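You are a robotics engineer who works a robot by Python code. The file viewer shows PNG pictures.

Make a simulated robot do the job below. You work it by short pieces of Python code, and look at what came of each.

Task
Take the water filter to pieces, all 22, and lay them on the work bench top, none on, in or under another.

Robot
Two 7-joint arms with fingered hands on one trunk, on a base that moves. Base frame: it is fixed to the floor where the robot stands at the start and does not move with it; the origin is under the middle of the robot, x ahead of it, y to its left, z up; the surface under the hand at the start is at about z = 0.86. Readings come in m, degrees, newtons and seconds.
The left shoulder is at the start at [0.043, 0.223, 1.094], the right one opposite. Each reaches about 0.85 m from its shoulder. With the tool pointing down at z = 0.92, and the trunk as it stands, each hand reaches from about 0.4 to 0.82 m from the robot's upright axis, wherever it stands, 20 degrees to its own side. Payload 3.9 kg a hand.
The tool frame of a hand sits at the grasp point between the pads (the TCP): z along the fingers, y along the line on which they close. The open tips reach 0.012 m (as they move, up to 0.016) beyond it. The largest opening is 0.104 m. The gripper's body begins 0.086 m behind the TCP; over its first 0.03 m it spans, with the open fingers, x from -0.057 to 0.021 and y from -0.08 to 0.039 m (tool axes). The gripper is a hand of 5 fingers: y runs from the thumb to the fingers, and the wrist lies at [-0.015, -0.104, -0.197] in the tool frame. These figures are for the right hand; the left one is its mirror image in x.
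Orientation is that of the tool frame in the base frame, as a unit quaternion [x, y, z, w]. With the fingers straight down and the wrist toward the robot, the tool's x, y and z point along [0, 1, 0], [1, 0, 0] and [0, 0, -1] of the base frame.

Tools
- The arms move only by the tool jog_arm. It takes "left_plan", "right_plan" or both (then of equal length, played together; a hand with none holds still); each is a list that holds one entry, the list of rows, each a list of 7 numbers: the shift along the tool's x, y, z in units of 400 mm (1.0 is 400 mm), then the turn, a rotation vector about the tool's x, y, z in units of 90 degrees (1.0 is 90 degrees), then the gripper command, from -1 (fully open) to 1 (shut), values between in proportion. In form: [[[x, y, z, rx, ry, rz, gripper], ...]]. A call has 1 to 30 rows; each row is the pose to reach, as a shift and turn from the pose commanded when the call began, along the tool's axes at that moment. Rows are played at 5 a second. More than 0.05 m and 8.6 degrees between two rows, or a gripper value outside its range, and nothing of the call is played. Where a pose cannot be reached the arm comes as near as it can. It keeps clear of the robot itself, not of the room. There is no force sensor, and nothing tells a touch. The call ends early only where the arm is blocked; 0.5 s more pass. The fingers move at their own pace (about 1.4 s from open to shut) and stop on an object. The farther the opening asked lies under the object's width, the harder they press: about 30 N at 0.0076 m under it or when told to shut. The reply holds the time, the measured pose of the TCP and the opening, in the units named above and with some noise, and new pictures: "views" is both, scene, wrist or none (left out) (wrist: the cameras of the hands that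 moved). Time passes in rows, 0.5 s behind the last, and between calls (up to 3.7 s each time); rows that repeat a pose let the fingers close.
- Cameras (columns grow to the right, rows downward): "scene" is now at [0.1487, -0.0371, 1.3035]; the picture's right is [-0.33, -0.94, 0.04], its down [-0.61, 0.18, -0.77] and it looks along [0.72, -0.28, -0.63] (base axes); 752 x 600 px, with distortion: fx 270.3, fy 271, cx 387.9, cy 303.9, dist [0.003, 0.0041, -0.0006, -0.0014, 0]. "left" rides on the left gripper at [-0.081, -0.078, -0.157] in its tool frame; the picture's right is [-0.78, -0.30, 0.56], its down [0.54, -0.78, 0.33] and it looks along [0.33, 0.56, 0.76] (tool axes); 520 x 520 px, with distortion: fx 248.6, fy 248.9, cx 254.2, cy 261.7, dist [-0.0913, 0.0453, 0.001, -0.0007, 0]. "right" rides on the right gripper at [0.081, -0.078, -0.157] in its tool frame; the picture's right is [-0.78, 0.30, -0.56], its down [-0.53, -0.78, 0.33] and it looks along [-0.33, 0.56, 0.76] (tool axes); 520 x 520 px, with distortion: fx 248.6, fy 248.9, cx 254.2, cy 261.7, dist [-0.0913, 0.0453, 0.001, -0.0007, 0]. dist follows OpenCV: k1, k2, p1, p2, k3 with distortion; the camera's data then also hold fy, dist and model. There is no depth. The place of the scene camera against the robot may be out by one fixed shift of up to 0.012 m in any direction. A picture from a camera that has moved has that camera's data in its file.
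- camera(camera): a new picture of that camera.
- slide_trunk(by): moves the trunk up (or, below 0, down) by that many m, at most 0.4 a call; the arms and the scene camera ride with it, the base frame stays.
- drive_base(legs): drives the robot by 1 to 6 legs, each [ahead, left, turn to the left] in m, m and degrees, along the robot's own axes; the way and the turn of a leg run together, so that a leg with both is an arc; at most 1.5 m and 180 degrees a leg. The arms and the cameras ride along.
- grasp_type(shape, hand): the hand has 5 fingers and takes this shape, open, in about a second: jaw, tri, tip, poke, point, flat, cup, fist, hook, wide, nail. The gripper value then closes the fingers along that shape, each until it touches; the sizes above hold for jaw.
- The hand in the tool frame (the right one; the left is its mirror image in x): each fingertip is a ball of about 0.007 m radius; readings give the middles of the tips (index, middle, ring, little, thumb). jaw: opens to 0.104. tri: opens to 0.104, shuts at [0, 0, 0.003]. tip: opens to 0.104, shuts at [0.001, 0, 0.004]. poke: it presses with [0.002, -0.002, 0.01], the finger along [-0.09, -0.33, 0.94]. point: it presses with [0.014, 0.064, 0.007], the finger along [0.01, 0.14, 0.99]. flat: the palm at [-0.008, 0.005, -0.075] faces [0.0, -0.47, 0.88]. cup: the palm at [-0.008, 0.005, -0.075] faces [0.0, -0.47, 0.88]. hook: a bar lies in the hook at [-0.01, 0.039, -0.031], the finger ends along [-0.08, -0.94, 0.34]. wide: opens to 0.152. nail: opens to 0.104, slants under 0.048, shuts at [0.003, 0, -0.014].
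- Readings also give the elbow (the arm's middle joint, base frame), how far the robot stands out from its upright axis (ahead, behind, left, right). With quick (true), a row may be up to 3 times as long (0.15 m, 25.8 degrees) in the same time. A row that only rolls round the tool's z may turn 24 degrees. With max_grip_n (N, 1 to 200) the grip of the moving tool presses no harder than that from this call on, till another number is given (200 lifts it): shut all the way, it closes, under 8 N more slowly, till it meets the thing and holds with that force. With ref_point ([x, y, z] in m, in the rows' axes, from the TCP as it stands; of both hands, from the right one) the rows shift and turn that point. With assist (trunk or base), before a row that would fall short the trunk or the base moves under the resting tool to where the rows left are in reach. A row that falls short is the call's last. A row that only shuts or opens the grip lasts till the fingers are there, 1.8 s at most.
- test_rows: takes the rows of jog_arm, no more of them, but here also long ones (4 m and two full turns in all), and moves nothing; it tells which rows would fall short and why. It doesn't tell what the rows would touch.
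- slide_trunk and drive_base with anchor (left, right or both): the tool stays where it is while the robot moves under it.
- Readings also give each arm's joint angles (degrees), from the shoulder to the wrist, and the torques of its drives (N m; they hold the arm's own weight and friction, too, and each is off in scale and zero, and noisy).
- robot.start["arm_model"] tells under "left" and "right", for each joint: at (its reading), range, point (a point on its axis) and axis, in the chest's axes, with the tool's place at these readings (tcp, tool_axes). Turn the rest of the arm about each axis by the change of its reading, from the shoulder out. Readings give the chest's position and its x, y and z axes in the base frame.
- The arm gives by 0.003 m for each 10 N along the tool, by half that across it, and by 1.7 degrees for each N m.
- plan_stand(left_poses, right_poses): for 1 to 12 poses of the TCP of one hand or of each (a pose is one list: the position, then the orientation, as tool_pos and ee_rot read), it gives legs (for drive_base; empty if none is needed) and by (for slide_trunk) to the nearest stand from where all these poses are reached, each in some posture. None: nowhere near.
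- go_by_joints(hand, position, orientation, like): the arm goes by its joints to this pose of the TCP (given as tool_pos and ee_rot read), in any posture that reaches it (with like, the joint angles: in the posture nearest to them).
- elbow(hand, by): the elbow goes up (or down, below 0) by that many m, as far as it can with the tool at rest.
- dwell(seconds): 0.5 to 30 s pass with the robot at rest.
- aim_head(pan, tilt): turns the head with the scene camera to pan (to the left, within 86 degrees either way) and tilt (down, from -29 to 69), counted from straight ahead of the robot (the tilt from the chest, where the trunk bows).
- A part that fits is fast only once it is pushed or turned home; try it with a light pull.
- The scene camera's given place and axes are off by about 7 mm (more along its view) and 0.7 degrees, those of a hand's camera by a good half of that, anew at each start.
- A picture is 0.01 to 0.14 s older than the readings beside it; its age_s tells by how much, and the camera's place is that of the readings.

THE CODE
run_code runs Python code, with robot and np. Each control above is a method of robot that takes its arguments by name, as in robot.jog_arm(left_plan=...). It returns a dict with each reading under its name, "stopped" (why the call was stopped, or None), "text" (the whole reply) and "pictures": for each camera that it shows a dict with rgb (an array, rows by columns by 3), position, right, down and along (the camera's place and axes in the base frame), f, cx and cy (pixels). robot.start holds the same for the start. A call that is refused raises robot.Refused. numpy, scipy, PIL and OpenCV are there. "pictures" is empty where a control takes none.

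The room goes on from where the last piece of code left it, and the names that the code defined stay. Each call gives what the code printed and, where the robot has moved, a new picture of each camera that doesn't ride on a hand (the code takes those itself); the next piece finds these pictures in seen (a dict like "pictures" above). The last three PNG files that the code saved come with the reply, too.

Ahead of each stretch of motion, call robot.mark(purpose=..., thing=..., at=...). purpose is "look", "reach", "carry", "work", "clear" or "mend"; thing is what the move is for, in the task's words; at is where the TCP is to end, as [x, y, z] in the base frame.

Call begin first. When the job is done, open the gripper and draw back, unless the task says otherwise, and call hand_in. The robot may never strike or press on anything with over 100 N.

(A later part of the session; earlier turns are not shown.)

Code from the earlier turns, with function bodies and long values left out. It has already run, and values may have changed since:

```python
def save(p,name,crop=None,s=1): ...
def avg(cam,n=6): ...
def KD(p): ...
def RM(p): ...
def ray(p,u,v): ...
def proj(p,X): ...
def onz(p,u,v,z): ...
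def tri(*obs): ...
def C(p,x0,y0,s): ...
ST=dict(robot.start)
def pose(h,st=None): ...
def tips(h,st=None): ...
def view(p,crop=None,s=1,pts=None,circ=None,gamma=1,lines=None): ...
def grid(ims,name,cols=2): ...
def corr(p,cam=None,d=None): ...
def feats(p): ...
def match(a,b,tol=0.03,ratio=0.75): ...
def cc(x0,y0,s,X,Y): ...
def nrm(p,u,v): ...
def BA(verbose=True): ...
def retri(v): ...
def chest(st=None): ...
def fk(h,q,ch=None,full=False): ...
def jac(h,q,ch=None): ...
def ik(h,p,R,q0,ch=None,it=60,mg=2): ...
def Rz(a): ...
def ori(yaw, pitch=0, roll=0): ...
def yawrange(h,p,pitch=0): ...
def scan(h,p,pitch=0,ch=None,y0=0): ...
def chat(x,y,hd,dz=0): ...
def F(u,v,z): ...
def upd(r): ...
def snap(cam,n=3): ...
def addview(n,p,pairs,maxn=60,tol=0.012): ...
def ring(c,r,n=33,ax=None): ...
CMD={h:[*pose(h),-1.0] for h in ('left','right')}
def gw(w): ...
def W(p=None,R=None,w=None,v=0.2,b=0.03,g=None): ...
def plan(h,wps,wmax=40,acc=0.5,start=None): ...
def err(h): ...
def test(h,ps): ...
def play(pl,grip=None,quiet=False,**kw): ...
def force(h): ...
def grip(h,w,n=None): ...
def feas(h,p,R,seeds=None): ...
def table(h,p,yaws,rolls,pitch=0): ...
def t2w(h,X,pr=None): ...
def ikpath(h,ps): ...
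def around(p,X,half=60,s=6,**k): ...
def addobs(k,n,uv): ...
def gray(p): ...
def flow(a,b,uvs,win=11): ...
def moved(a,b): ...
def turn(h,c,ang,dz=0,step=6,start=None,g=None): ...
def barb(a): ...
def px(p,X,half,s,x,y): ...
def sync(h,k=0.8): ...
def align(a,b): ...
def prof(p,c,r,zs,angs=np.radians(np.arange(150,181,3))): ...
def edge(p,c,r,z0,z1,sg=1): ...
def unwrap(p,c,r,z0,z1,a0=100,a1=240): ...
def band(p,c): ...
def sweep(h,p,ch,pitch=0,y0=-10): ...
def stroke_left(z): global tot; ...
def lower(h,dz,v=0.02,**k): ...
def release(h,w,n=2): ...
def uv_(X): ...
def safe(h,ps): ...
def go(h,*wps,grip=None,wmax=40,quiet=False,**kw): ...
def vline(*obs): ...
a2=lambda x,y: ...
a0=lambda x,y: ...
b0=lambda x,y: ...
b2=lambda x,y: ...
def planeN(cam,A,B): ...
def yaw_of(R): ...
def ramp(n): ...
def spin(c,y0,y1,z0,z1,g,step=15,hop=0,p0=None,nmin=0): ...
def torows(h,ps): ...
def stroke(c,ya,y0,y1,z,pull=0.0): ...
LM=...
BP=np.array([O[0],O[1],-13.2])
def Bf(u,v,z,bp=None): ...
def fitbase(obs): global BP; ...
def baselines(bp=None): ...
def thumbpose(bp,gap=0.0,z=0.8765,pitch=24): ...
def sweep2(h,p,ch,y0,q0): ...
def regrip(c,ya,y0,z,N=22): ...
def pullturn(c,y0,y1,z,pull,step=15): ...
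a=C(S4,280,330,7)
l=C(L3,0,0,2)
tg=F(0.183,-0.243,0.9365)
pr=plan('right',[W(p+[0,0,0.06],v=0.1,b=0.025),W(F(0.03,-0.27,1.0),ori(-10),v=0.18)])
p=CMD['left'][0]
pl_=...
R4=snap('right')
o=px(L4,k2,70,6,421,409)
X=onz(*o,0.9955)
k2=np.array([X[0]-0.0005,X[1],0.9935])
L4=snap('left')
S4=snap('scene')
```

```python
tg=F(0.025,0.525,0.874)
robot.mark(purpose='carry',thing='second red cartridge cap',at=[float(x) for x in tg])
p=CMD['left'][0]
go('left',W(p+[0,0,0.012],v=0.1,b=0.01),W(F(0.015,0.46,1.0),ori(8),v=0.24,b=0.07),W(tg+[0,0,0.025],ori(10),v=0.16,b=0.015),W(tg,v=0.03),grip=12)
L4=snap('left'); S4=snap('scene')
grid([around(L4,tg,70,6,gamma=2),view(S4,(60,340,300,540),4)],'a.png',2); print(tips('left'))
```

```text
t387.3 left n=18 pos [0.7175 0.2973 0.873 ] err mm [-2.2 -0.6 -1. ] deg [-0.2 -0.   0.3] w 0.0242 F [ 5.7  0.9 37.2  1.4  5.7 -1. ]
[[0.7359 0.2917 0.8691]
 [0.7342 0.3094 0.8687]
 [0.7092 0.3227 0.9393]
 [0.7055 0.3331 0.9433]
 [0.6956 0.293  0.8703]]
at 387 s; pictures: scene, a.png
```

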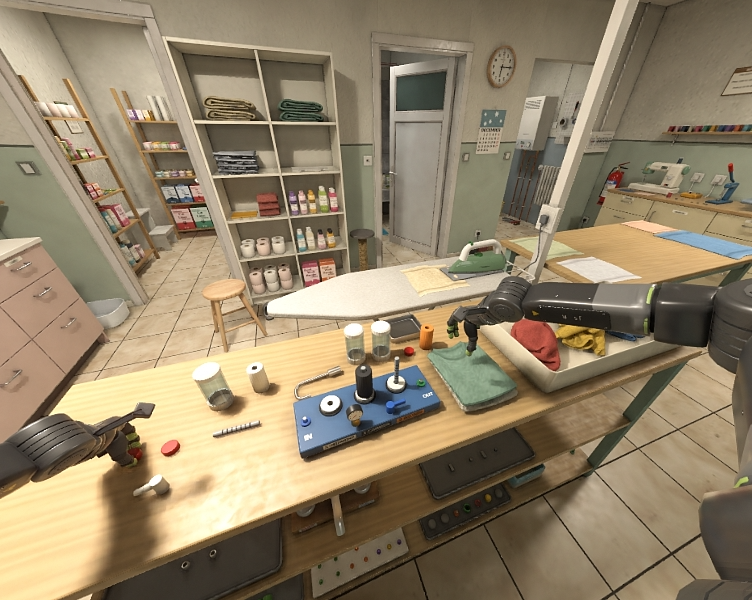

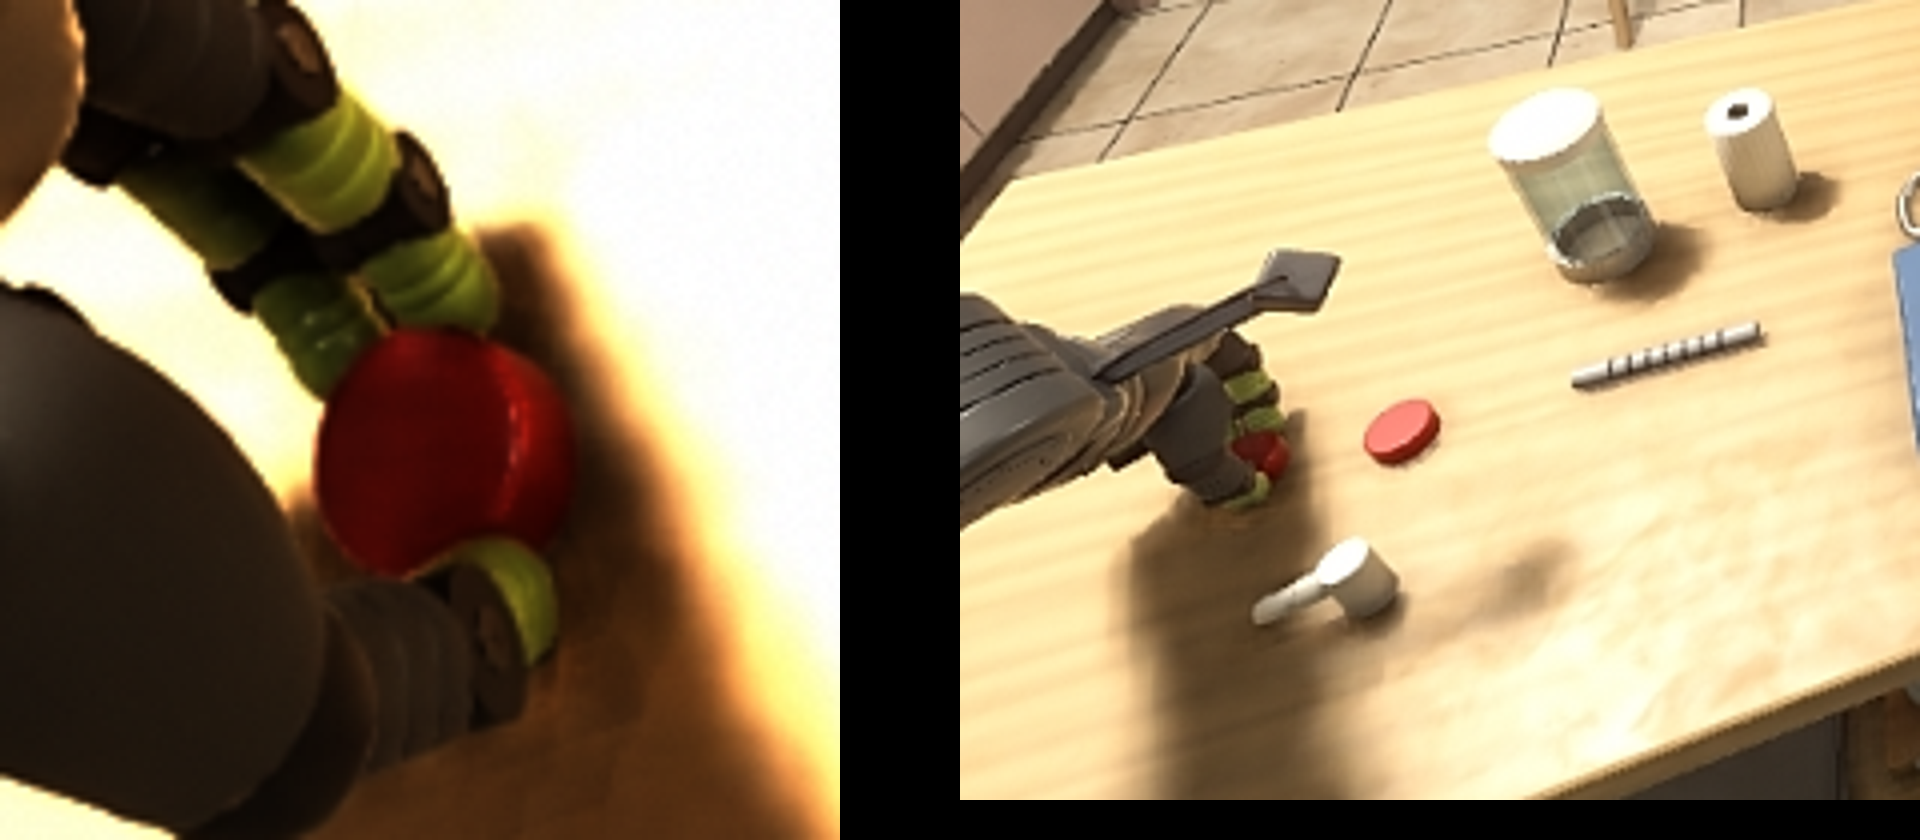

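```python
robot.mark(purpose='clear',thing='second red cartridge cap',at=[float(x) for x in CMD['left'][0]+[0,0,0.05]])
play({'left':release('left',0.044,2)},quiet=True)
k2=np.array([0.5942,-0.213,0.9765])
robot.mark(purpose='reach',thing='black cartridge',at=[float(x) for x in k2])
p=CMD['left'][0]
go('left',W(p+[0,0,0.05],v=0.12,b=0.02),W(F(0.015,0.43,1.01),ori(5),v=0.22,b=0.06),W(k2+[0,0,0.05],ori(-25),w=0.06,v=0.24,b=0.015),W(k2,v=0.07))
grip('left',0.0,14)
robot.mark(purpose='carry',thing='black cartridge',at=[float(x) for x in F(0.115,0.47,0.938)])
lower('left',-0.025,v=0.04)
L4=snap('left'); S4=snap('scene')
grid([around(L4,k2,70,6,gamma=1.5),view(S4,(300,290,470,440),5.4)],'a.png',2)
```

```text
t393.9 left n=18 pos [ 0.5941 -0.2111  0.9771] err mm [-0.1  1.9  0.6] deg [-0.3  0.1  0.3] w 0.0594 F [ 1.3  0.6 44.9  5.1  0.2  0. ]
t395.8 left n=1 pos [ 0.594  -0.2113  0.9768] err mm [-0.2  1.7  0.3] deg [-0.3  0.1  0.3] w 0.0343 F [ 2.8 -1.8 44.3  5.5  0.4  0.2]
t397.2 left n=4 pos [ 0.5947 -0.2114  1.0034] err mm [0.5 1.6 1.9] deg [-0.3  0.1  0.3] w 0.0343 F [ 1.  -1.3 45.4  5.7  0.1  0.4]
at 397 s; pictures: scene, a.png
```

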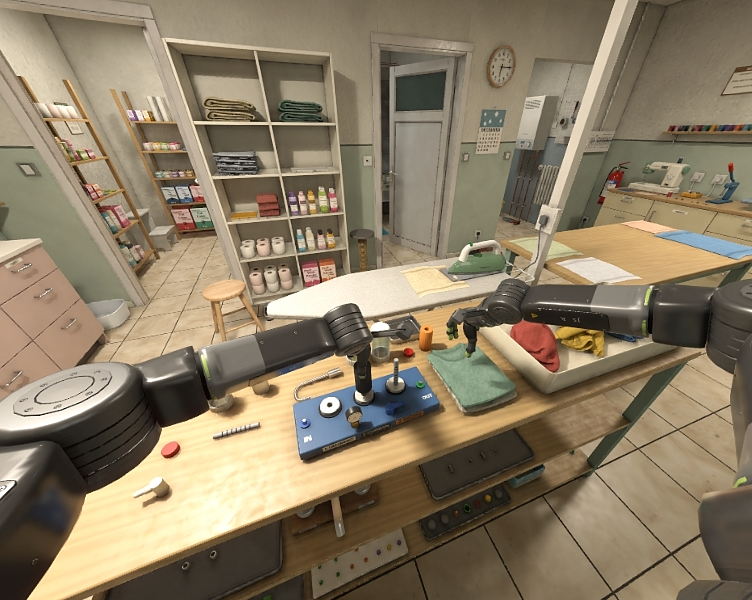

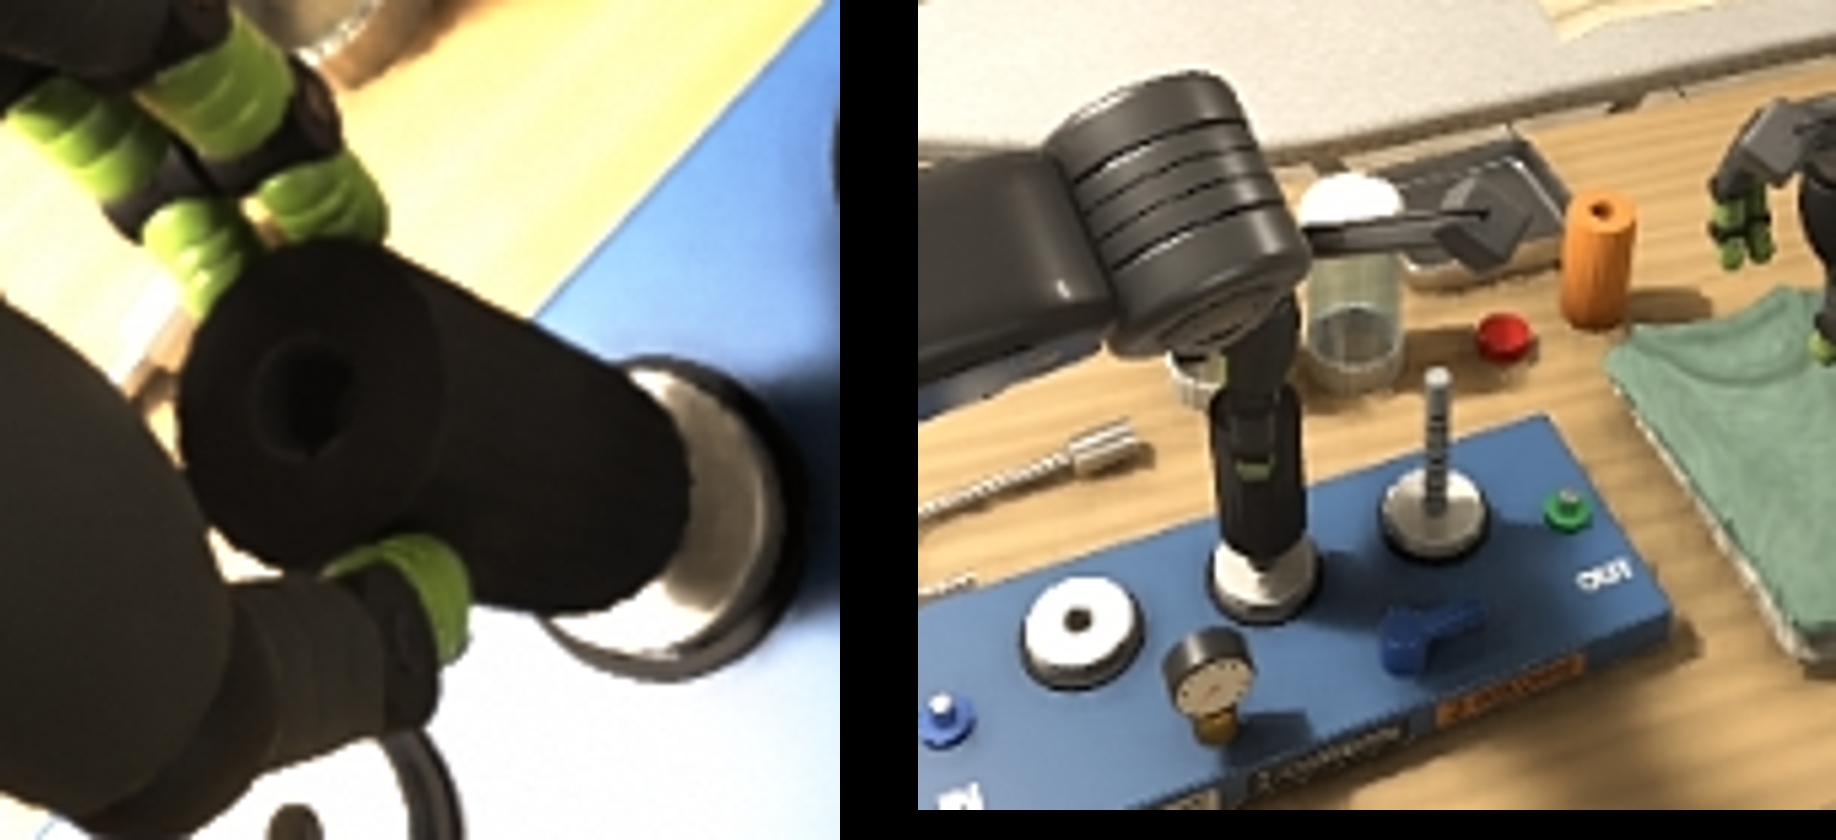

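```python
tg=F(0.115,0.472,0.9378)
p=CMD['left'][0]
go('left',W(np.r_[p[:2],1.09],v=0.09,b=0.012),W(F(0.04,0.43,1.06),ori(10),v=0.24,b=0.07),W(tg+[0,0,0.025],ori(15),v=0.16,b=0.015),W(tg,v=0.03))
L4=snap('left'); S4=snap('scene')
grid([around(L4,tg-[0,0,0.03],80,5.2,gamma=2),view(S4,(60,340,300,540),4)],'a.png',2)
r2=Bf(0,0,0.966); r3=Bf(0,-0.0887,0.966)
table('left',r2,range(-50,21,10),(-60,-68,-75))
table('left',r3,range(-50,21,10),(-60,-68,-75))
table('left',F(-0.03,0.29,0.876),range(-50,21,10),(15,22,30))
table('left',F(-0.085,0.29,0.876),range(-50,21,10),(15,22,30))
```

```text
t401.9 left n=22 pos [0.7945 0.2269 0.9375] err mm [-0.7  1.1 -0.3] deg [-0.6  0.   0.1] w 0.0335 F [-2.6 -0.2 44.8  2.6  2.7  0.4]
left [ 0.594 -0.212  0.966] pitch 0 yaws [-50, -40, -30, -20, -10, 0, 10, 20]
 -60  . . X X X . . .
 -68  . . . X X X X X
 -75  . . . X X X X X
left [ 0.582 -0.3    0.966] pitch 0 yaws [-50, -40, -30, -20, -10, 0, 10, 20]
 -60  . . X X X . . .
 -68  . . . X X . . .
 -75  . . . X X X . .
left [0.613 0.082 0.876] pitch 0 yaws [-50, -40, -30, -20, -10, 0, 10, 20]
  15  X X X X X X X X
  22  X X X X X X X X
  30  . X X X X X X X
left [0.559 0.094 0.876] pitch 0 yaws [-50, -40, -30, -20, -10, 0, 10, 20]
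  15  X X X X X X X X
  22  . . X X X X X X
  30  . . X X X X X X
at 402 s; pictures: scene, a.png
```

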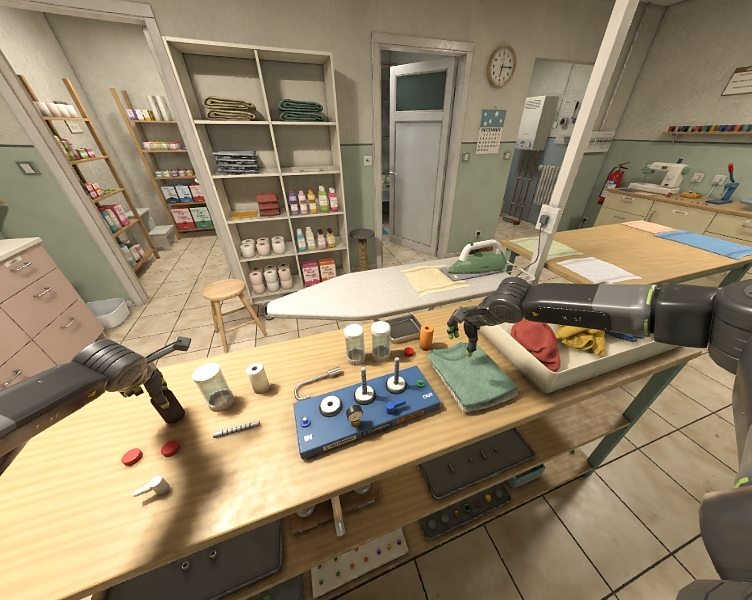

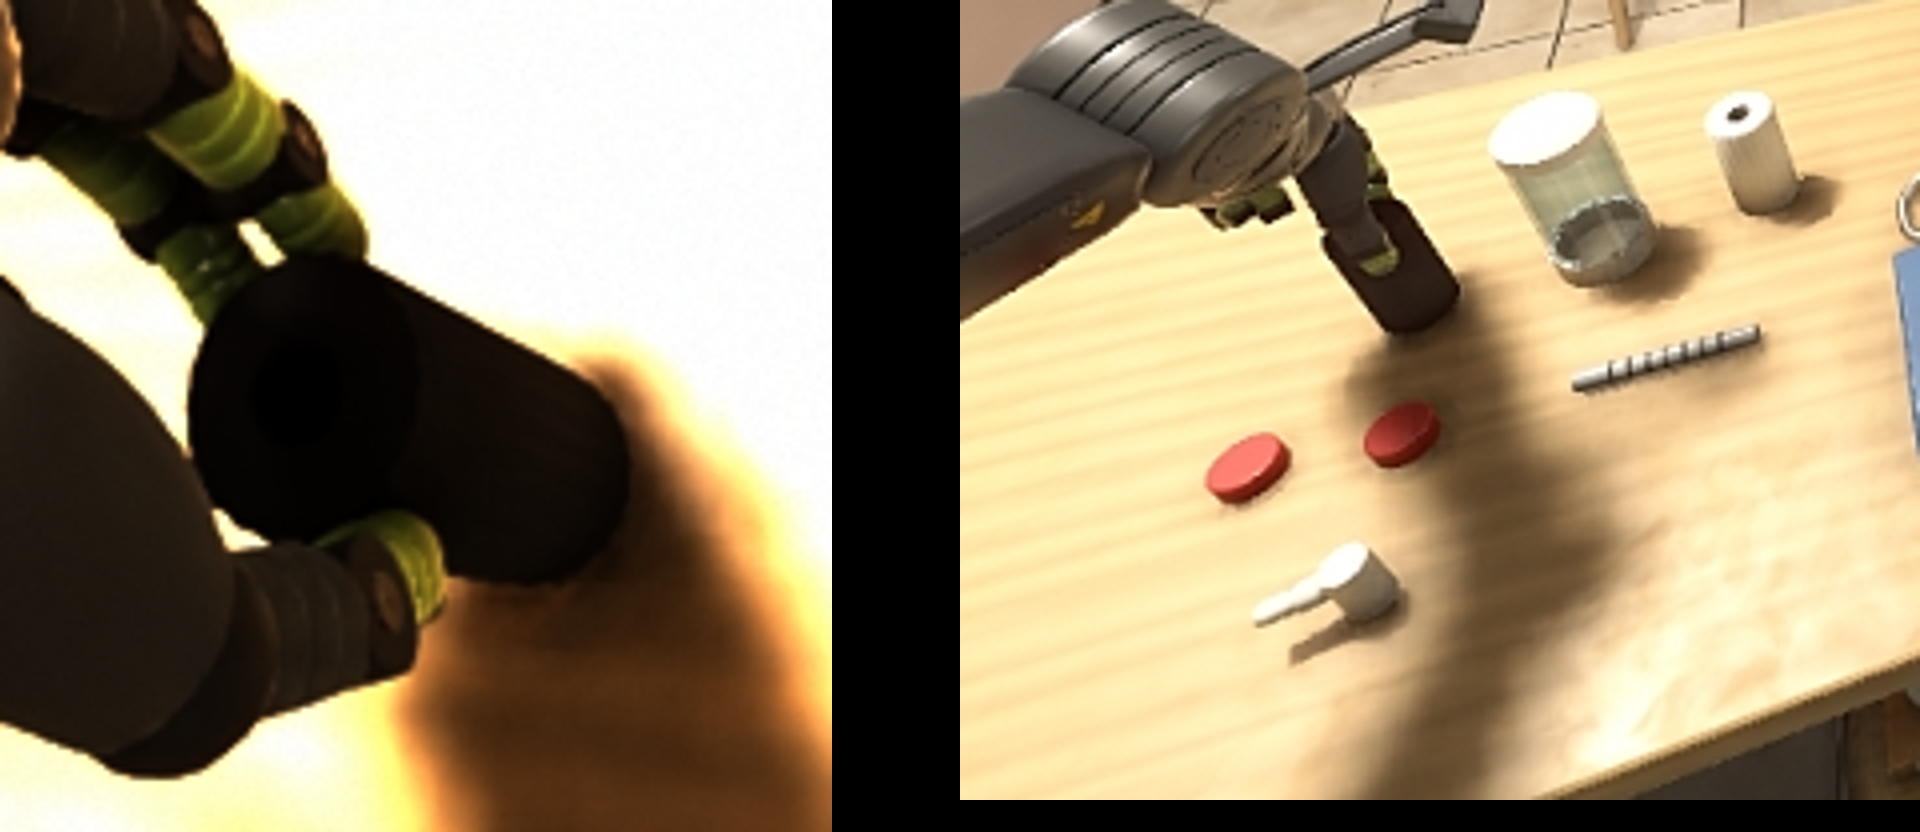

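```python
robot.mark(purpose='clear',thing='black cartridge',at=[float(x) for x in CMD['left'][0]+[0,0,0.06]])
play({'left':release('left',0.058,2)},quiet=True)
Rr=ori(-17,0,-68); r2=np.array([0.5942,-0.2125,0.968]); g2=r2-0.003*Rr[:,2]
robot.mark(purpose='reach',thing='second core rod',at=[float(x) for x in g2])
p=CMD['left'][0]
ps=plan('left',[W(p+[0,0,0.06],v=0.12,b=0.025),W(F(0.04,0.38,1.06),ori(0,0,-18),v=0.2,b=0.05),W(g2-0.07*Rr[:,2]+[0,0,0.025],Rr,w=0.034,v=0.2,b=0.03),W(g2-0.022*Rr[:,2],v=0.08)])
play({'left':safe('left',ps)})
L4=snap('left'); S4=snap('scene'); R4=snap('right')
ln=[[np.r_[r2[:2],0.901],np.r_[r2[:2],0.989]]]
grid([around(L4,r2-[0,0,0.02],90,4.7,gamma=1.5,lines=ln),view(S4,(250,320,440,480),5.2,lines=ln)],'a.png',2)
```

```text
t407.8 left n=18 pos [ 0.6012 -0.1877  0.9782] err mm [0.2 2.6 0.8] deg [-0.2 -0.3  0.2] w 0.0332 F [-76.9 -23.8  91.9  39.8  -0.3  42.7]
at 408 s; pictures: scene, a.png
```

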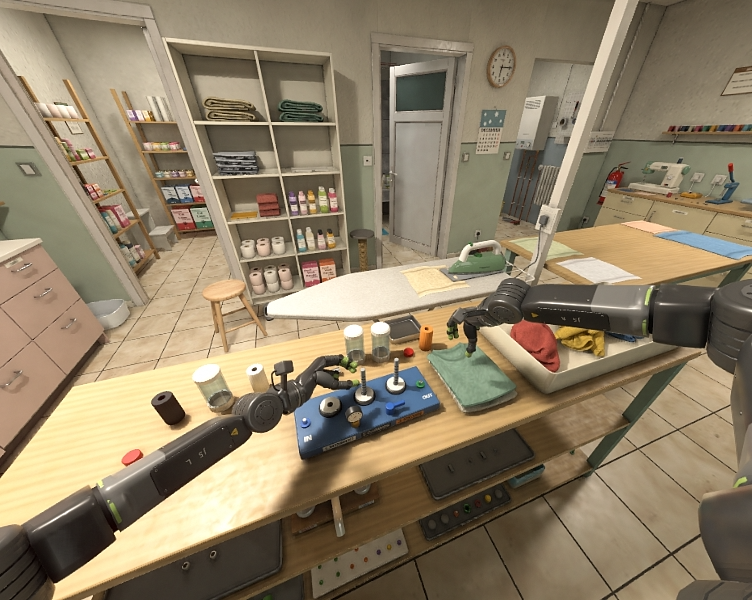

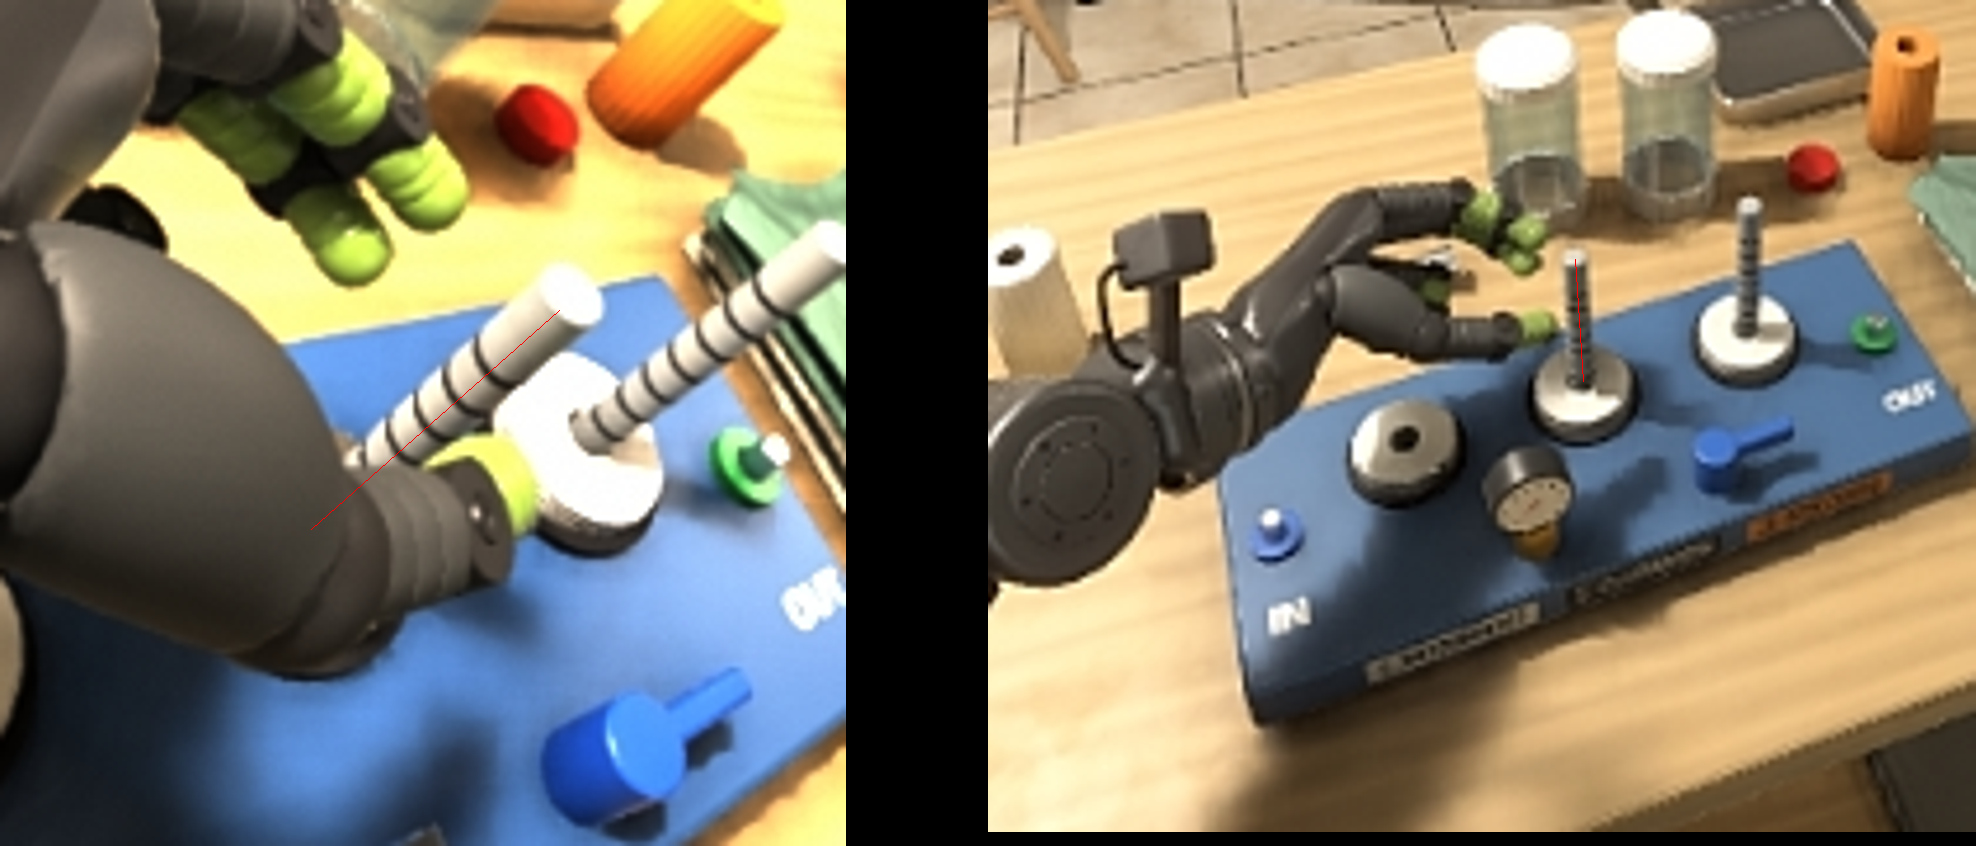

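```python
a=C(S4,250,320,5.2); cen=r2-[0,0,0.02]
t2=tri(px(L4,cen,90,4.7,576,293),a(588,257)); t3=tri(px(L4,cen,90,4.7,828,243),a(761,205),C(R4,0,0,2)(44,300)); print(t2,t3)
r2=np.r_[t2[0][:2],0.968]; g2=r2-0.003*Rr[:,2]-[0,0.0018,0.0005]
go('left',W(g2,v=0.05))
grip('left',0.0,18)
print(tips('left'))
robot.mark(purpose='work',thing='second core rod',at=[float(x) for x in g2+[0,0,0.02]])
lower('left',-0.02,v=0.025)
L4=snap('left'); S4=snap('scene')
grid([around(L4,r2-[0,0,0.02],90,4.7,gamma=1.5),view(S4,(250,320,440,480),5.2)],'a.png',2)
```

```text
(array([ 0.5939, -0.2131,  0.9923]), [0.0014, 0.0014]) (array([ 0.5841, -0.3015,  0.9906]), [0.0009, 0.0007, 0.0002])
t408.9 left n=3 pos [ 0.5958 -0.2113  0.9685] err mm [ 1.1  0.9 -0.1] deg [-0.2 -0.2  0.2] w 0.0332 F [19.  -5.8 35.8  9.7  1.8 -5.3]
t410.4 left n=1 pos [ 0.5962 -0.211   0.9684] err mm [ 1.5  1.2 -0.2] deg [-0.2 -0.3  0.2] w 0.009 F [16.6 -4.6 36.9 10.   1.8 -4.3]
[[ 0.6015 -0.2203  0.9754]
 [ 0.6059 -0.2145  0.9585]
 [ 0.6067 -0.1511  0.9652]
 [ 0.6089 -0.1411  0.9576]
 [ 0.581  -0.2094  0.9675]]
t412.0 left n=5 pos [ 0.5979 -0.21    0.9899] err mm [3.2 2.2 1.3] deg [-0.1 -0.2  0.2] w 0.0061 F [ 77.8   1.7   8.3  -3.6   5.2 -35.4]
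at 412 s; pictures: scene, a.png
```

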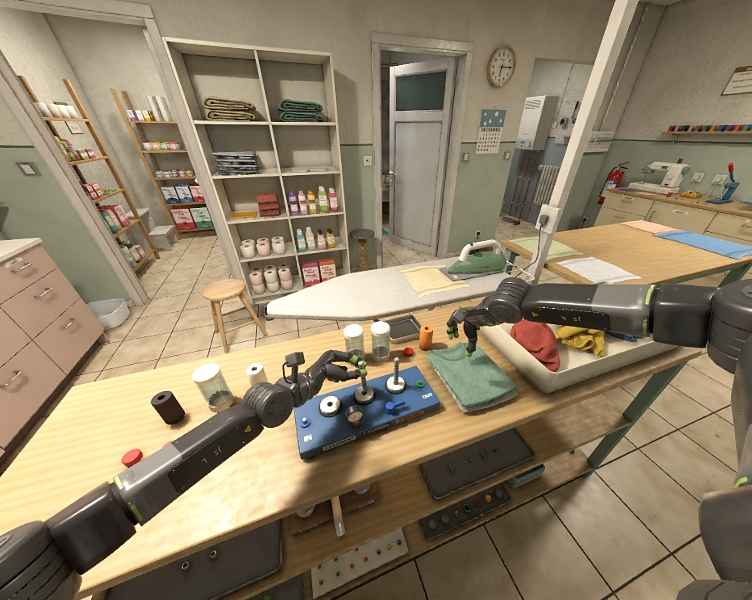

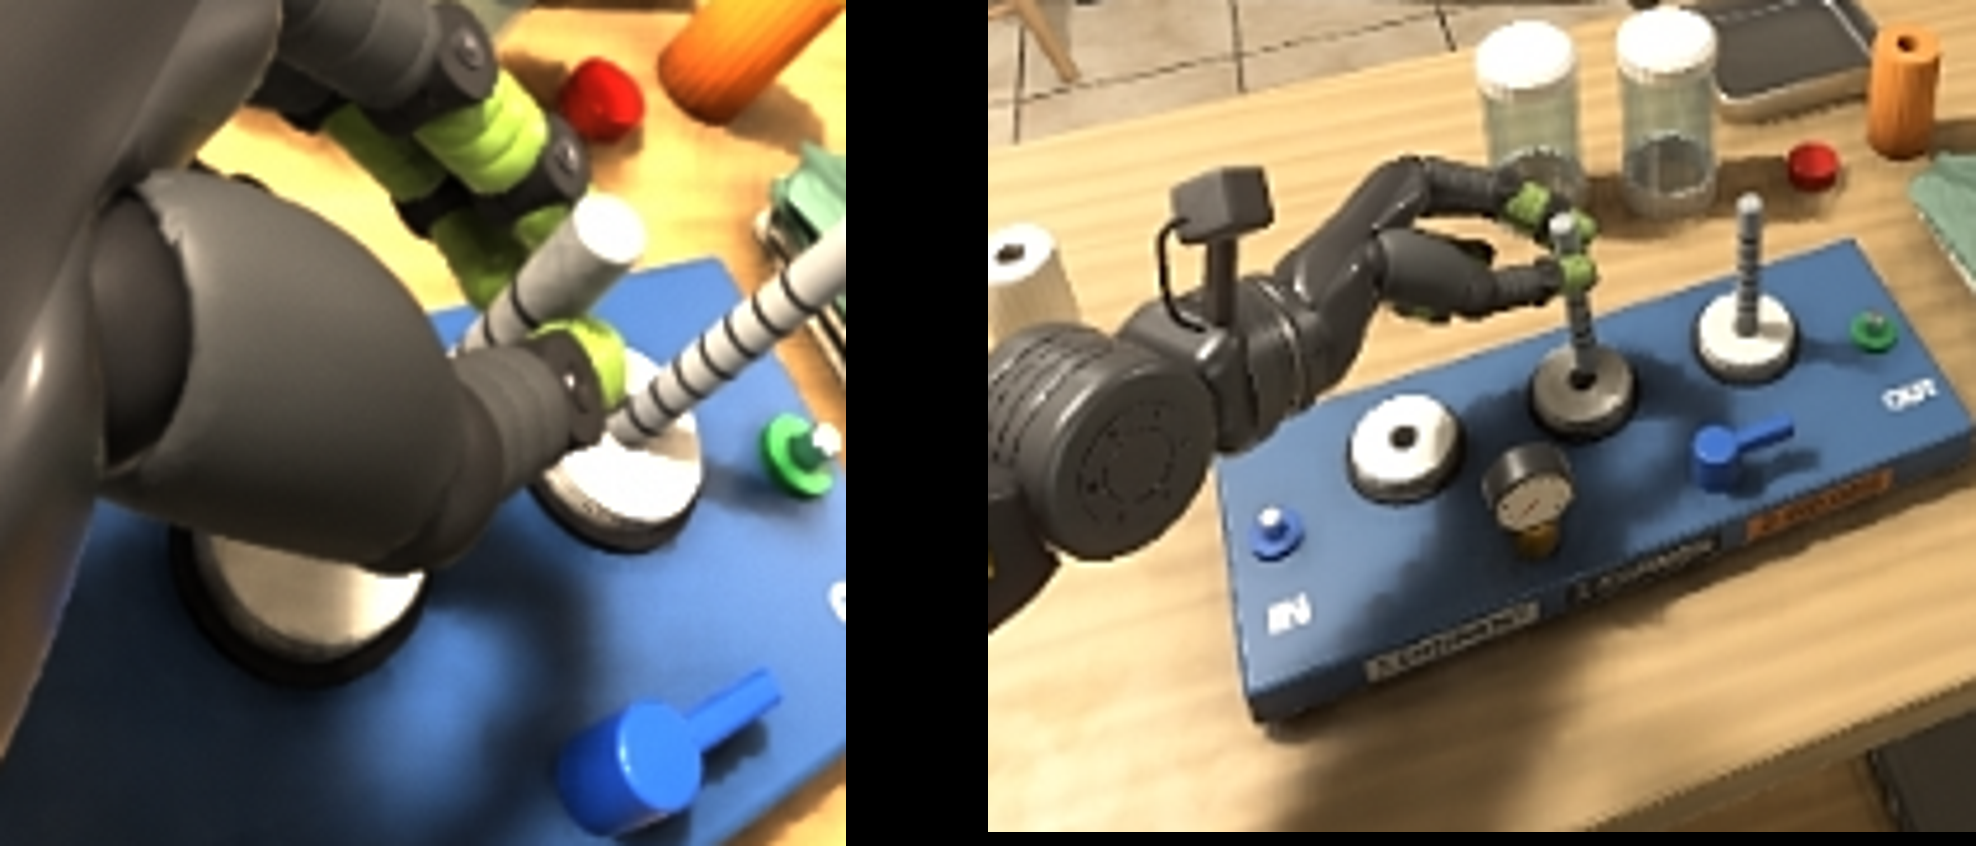

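```python
a=C(S4,250,320,5.2); cen=r2-[0,0,0.02]
def rodin(h,top,botobs):
    p,R=pose(h); o,d=ray(*botobs)
    # point on the ray 0.098 from the top, nearest the tool's x-z plane
    b=d@(o-top); disc=b*b-((o-top)@(o-top)-0.098**2); c=[o+d*(-b+sg*np.sqrt(max(disc,0))) for sg in (-1,1)]
    bot=min(c,key=lambda X:abs((R.T@(X-p))[1]))
    return R.T@(top-p),R.T@(bot-p)
top=tri(px(L4,cen,90,4.7,608,228),a(573,224)); print(top)
T_,B_=rodin('left',top[0],a(600,367)); d=(B_-T_)/np.linalg.norm(B_-T_); print(T_,B_,d,np.degrees(np.arctan2(d[2],d[0])))
print(ST['left_joint angles'])
```

```text
(array([ 0.5949, -0.2072,  1.0134]), [0.0007, 0.0007])
[-0.0212 -0.0036 -0.0105] [ 0.0665 -0.0079  0.0331] [ 0.8944 -0.0437  0.445 ] 26.453786819048045
[55.1, 17.7, -75.6, 74.5, -106.4, 11.1, -120.6]
at 412 s; pictures: none, as the robot has not moved
```

```python
def tipsT(h):
    p,R=pose(h); return (tips(h)-p)@R
Rl=ori(-12,0,26); tt=tipsT('left'); print(tt, (tt@Rl.T)[:,2])
zl=0.862+0.0072-(tt@Rl.T)[:,2].min(); print(zl)
tg=F(-0.022,0.29,zl)
robot.mark(purpose='carry',thing='second core rod',at=[float(x) for x in tg])
p=CMD['left'][0]
ps=plan('left',[W(p+[0,0.01,0.035],v=0.1,b=0.02),W(F(0.0,0.17,1.03),ori(-15,0,-25),v=0.2,b=0.05),W(tg+[0,0,0.04],Rl,v=0.15,b=0.02),W(tg+[0,0,0.004],v=0.05)])
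play({'left':safe('left',ps)},grip=9)
L4=snap('left'); S4=snap('scene'); print(tips('left'))
grid([around(L4,tg,90,4.7,gamma=2.2),view(S4,(140,370,330,520),5.2)],'a.png',2)
```

```text
[[-0.0081  0.0063  0.0031]
 [ 0.008   0.0091  0.003 ]
 [ 0.025  -0.0061 -0.0643]
 [ 0.0355 -0.0066 -0.0686]
 [ 0.0003 -0.0123  0.0023]] [-0.0063  0.0008  0.0688  0.0772 -0.0019]
0.875537067832519
t415.8 left n=17 pos [0.6205 0.0797 0.8777] err mm [ 0.2 -0.2 -1.8] deg [-0.6  0.   0.3] w 0.0001 F [ 7.6  2.5 38.3  0.8  3.2 -1.5]
[[0.6218 0.0739 0.8706]
 [0.6236 0.0879 0.8787]
 [0.6145 0.0747 0.9483]
 [0.6153 0.0841 0.9566]
 [0.6154 0.0821 0.8763]]
at 416 s; pictures: scene, a.png
```

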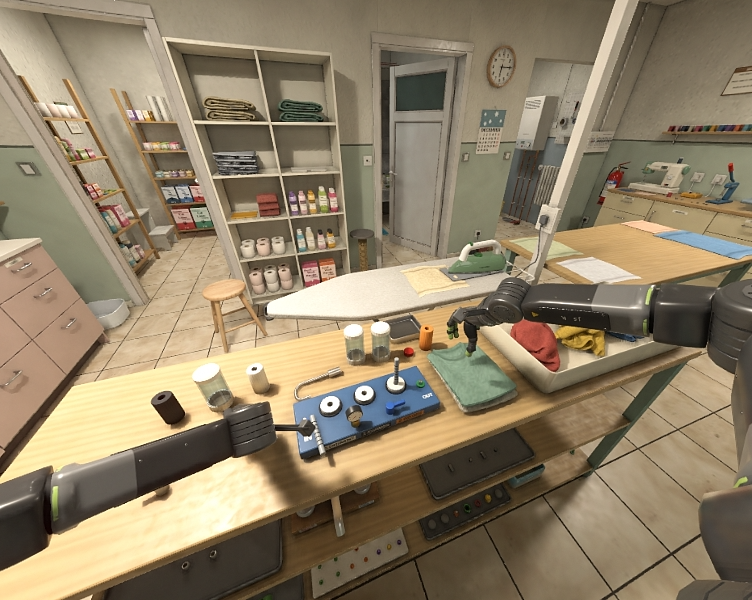

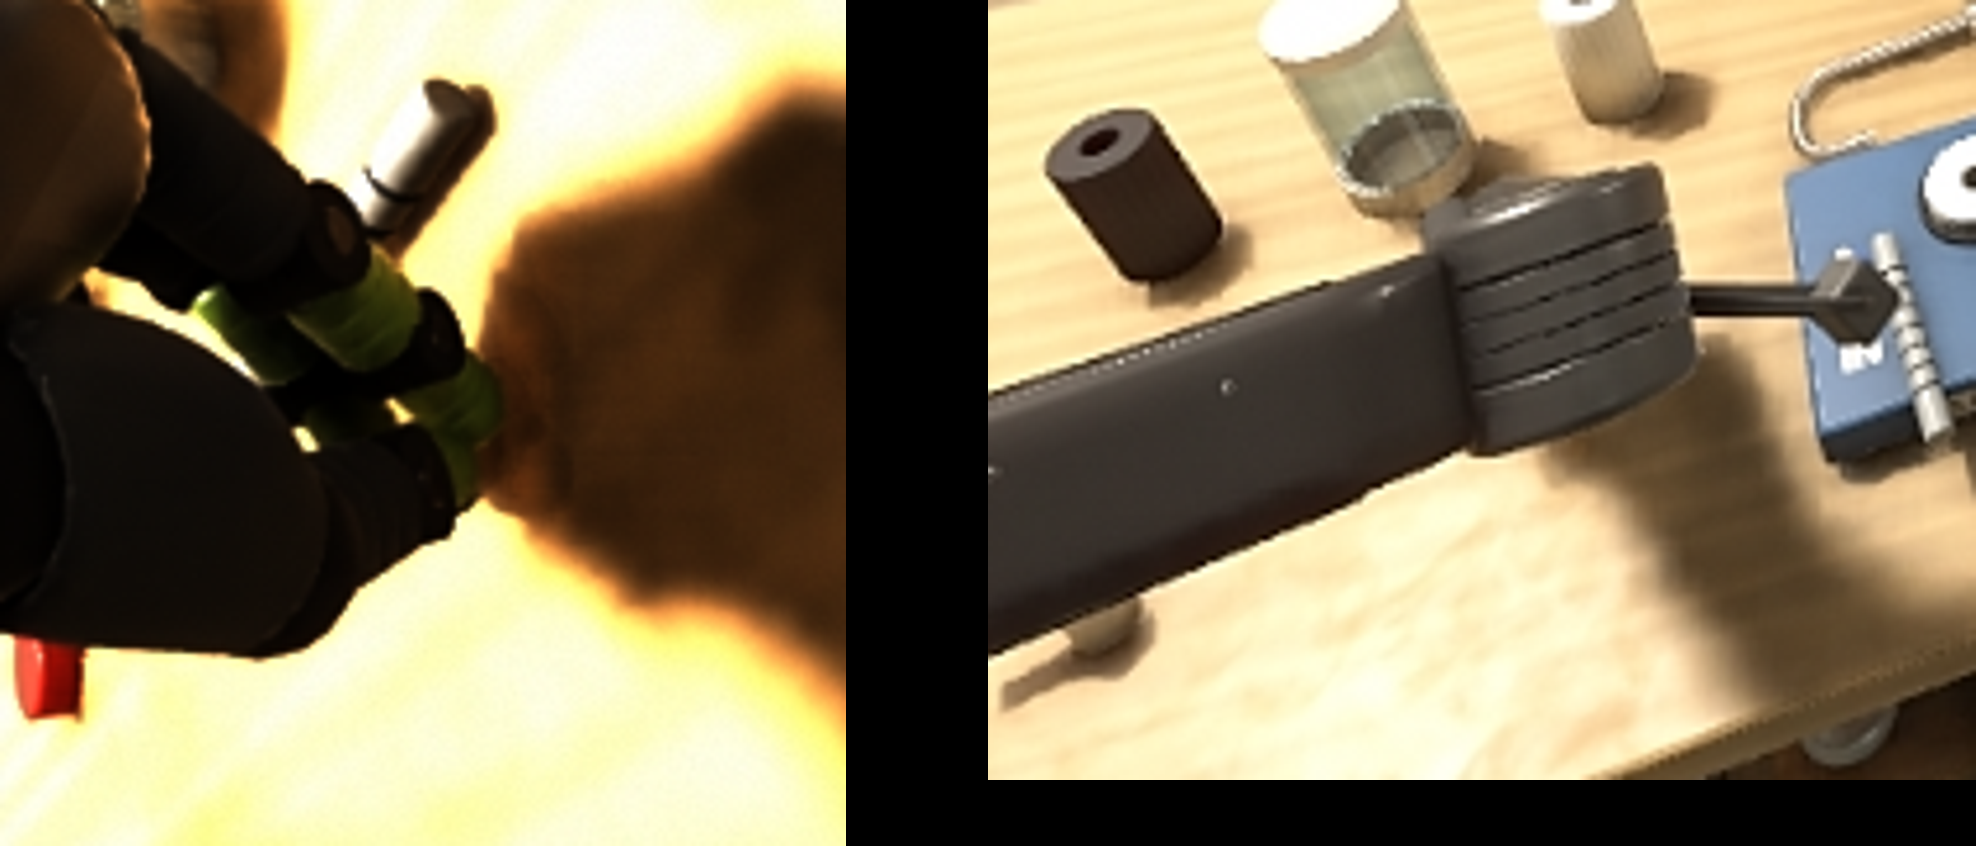

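```python
a=C(S4,140,370,5.2)
e1=onz(*a(896,238),0.895); e2=onz(*a(950,432),0.895); print(e1,e2,np.linalg.norm(e1-e2),np.degrees(np.arctan2(*(e1-e2)[[1,0]])))
def buv(X): return Rz(-BP[2])@(np.array(X)-[BP[0],BP[1],0])
print(buv(e1),buv(e2))
m=(e1+e2)/2
print(sweep2('left',m+[0,0,0.0],chest(),-10,ST['left_joint angles']),sweep2('left',m+[0,0,0.06],chest(),-10,ST['left_joint angles']))
print(scan('left',m)[0])
print('gauge',sweep2('left',Bf(-0.067,0.044,0.932),chest(),-10,ST['left_joint angles']),sweep2('right',Bf(-0.067,0.044,0.932),chest(),-10,ST['right_joint angles']))
print(ST['left_joint angles'])
```

```text
[ 0.5999 -0.0749  0.895 ] [ 0.5003 -0.0688  0.895 ] 0.0997277832134236 -3.499972876401891
[-0.0141  0.1365  0.895 ] [-0.1135  0.1283  0.895 ]
[-70, 115] [-70, 165]
[[-70, 110]]
gauge [-75, 60] [-340, 45]
[68.8, 26.9, -99.1, 91.3, -154.3, 82.1, -110.9]
at 416 s; pictures: none, as the robot has not moved
```

```python
robot.mark(purpose='mend',thing='second core rod',at=[float(x) for x in m])
p=CMD['left'][0]
go('left',W(p+[0,0,0.03],v=0.12,b=0.02),W(F(-0.035,0.23,0.97),ori(15,0,10),v=0.15,g=0.0))
r=upd(robot.grasp_type(shape='nail',hand='left')); CMD['left']=[CMD['left'][0],CMD['left'][1],-1.0]
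print(tipsT('left'),ST['left_width'])
mm=m+0.002*np.array([1,0,0])
go('left',W(mm+[0,0,0.05],ori(86),w=0.024,v=0.15,b=0.015),W(mm+[0,0,0.03],v=0.06),grip=8)
print(tipsT('left'),ST['left_width'])
L4=snap('left'); S4=snap('scene')
grid([around(L4,m,90,4.7,gamma=1.8,lines=[[e1,e2]]),view(S4,(230,350,420,500),5.2,lines=[[e1,e2]])],'a.png',2)
```

```text
t417.5 left n=6 pos [0.5936 0.0252 0.9721] err mm [-0.3  0.8  2.1] deg [-0.3 -0.3  0.5] w 0.0433 F [ 6.1  1.1 41.7  2.   1.7 -1.3]
[[-0.0012  0.0554  0.0032]
 [ 0.0089 -0.004  -0.0421]
 [ 0.0247 -0.0069 -0.0561]
 [ 0.0372 -0.008  -0.0615]
 [ 0.0003 -0.0596  0.0017]] 0.0958
t421.3 left n=11 pos [ 0.5522 -0.0727  0.9254] err mm [ 0.1 -0.9  0.4] deg [-0.2  0.  -0. ] w 0.028 F [11.1 -1.8 44.9 -0.7  0.8 -1.2]
[[-0.0019  0.0195 -0.0144]
 [ 0.0092 -0.004  -0.0469]
 [ 0.0255 -0.0072 -0.0551]
 [ 0.0366 -0.0083 -0.0614]
 [-0.0014 -0.0214 -0.0146]] 0.028
at 421 s; pictures: scene, a.png
```

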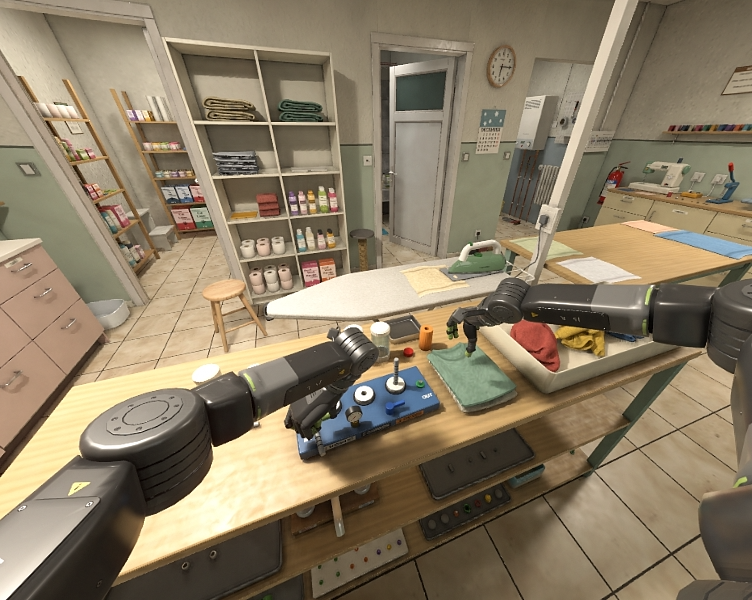

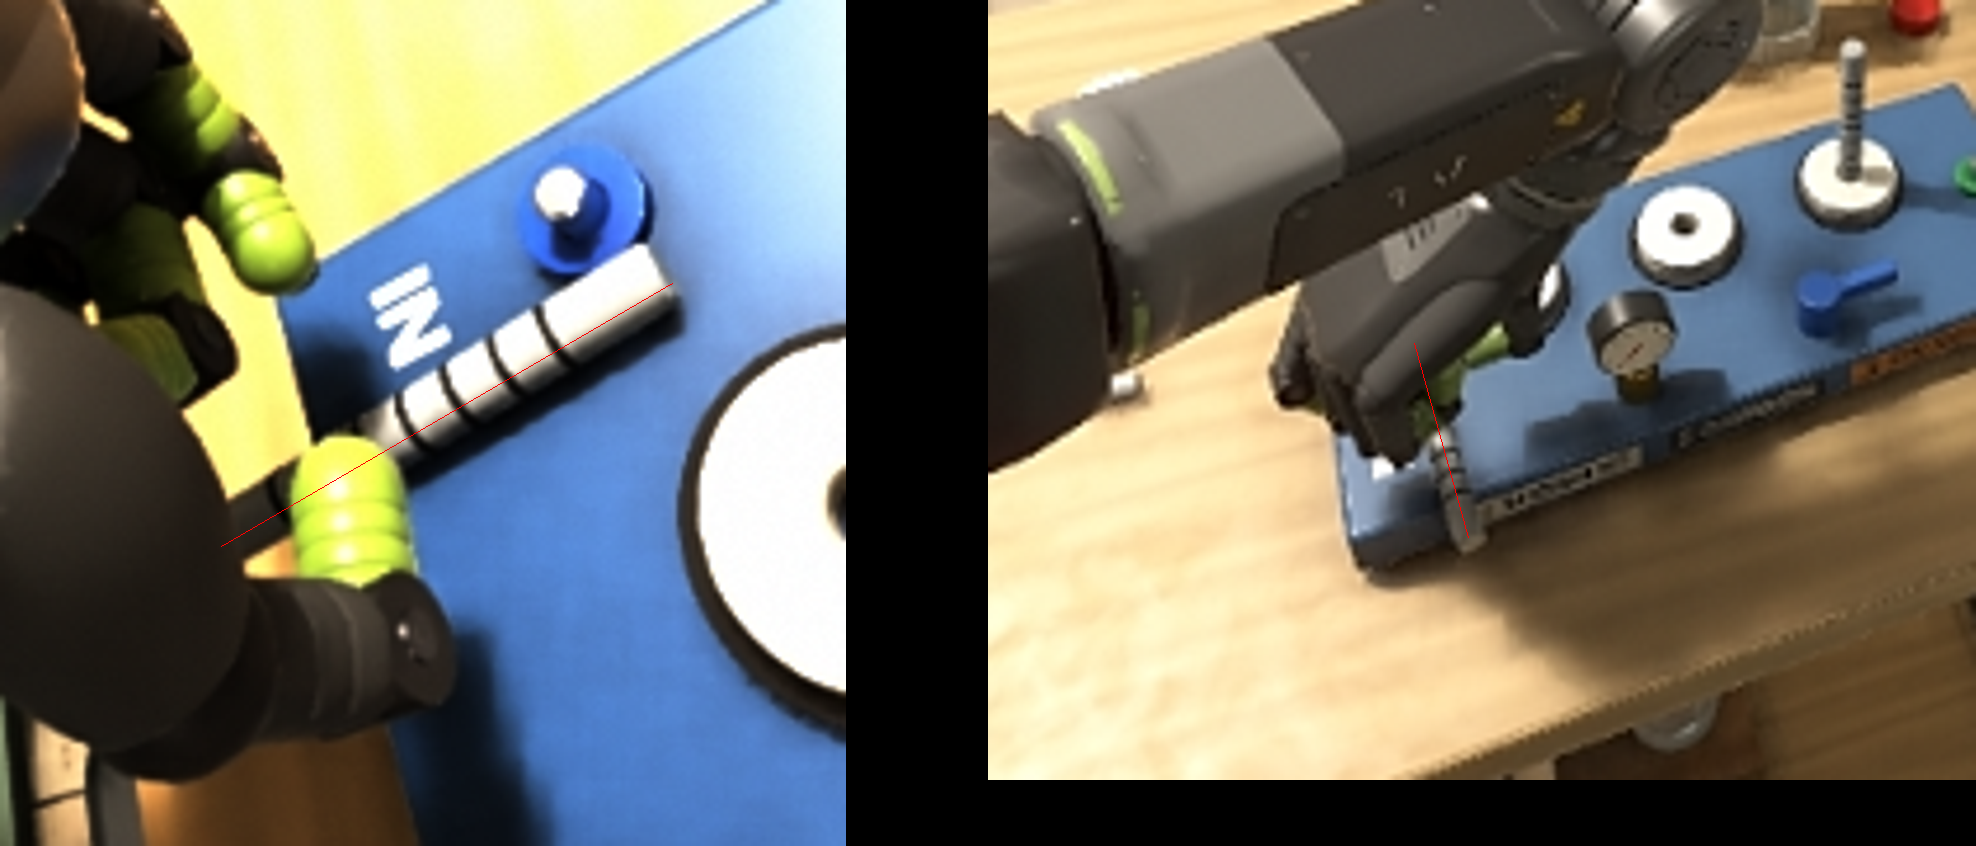

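```python
A=onz(*px(L4,m,90,4.7,660,275),0.8945); B=onz(*px(L4,m,90,4.7,420,420),0.8945); d=(B-A)/np.linalg.norm(B-A); mc=A+d*0.048; print(A,B,mc,np.degrees(np.arctan2(-d[1],-d[0])))
def nailmid(h):
    t=tipsT(h); return (t[0]+t[4])/2
R0=CMD['left'][1]; off=R0@nailmid('left')
tg=np.r_[mc[:2]-off[:2]+[0,0.0005],0.8805]
go('left',W(tg+[0,0,0.006],v=0.06,b=0.002),W(tg,v=0.015))
print(tips('left')[[0,4]])
grip('left',0.0,6)
print(tips('left')[[0,4]])
lower('left',-0.024,v=0.035)
print(tipsT('left')[[0,4]])
L4=snap('left'); S4=snap('scene')
grid([around(L4,m,90,4.7,gamma=1.8),view(S4,(230,350,420,500),5.2)],'a.png',2)
```

```text
[ 0.5987 -0.0722  0.8945] [ 0.5486 -0.0695  0.8945] [ 0.5508 -0.0697  0.8945] -3.052920405465999
t422.8 left n=6 pos [ 0.5484 -0.0684  0.883 ] err mm [-0.8 -0.3  2.5] deg [-0.2 -0.1 -0. ] w 0.0248 F [10.4 -3.9 38.3 -0.4  1.  -0.7]
[[ 0.5528 -0.0492  0.897 ]
 [ 0.5489 -0.0884  0.8984]]
t423.6 left n=1 pos [ 0.5484 -0.0684  0.883 ] err mm [-0.8 -0.3  2.5] deg [-0.2 -0.1 -0. ] w 0.0143 F [ 9.5 -3.3 38.8 -0.7  0.8 -0.9]
[[ 0.5526 -0.0564  0.8971]
 [ 0.5491 -0.0841  0.8984]]
t425.5 left n=4 pos [ 0.5503 -0.0677  0.9049] err mm [1.1 0.4 0.4] deg [-0.2  0.  -0. ] w 0.0065 F [ 9.7 -2.9 42.2 -0.4  0.6 -1. ]
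[[-0.0045  0.0091 -0.0146]
 [-0.0021 -0.0128 -0.0151]]
at 426 s; pictures: scene, a.png
```

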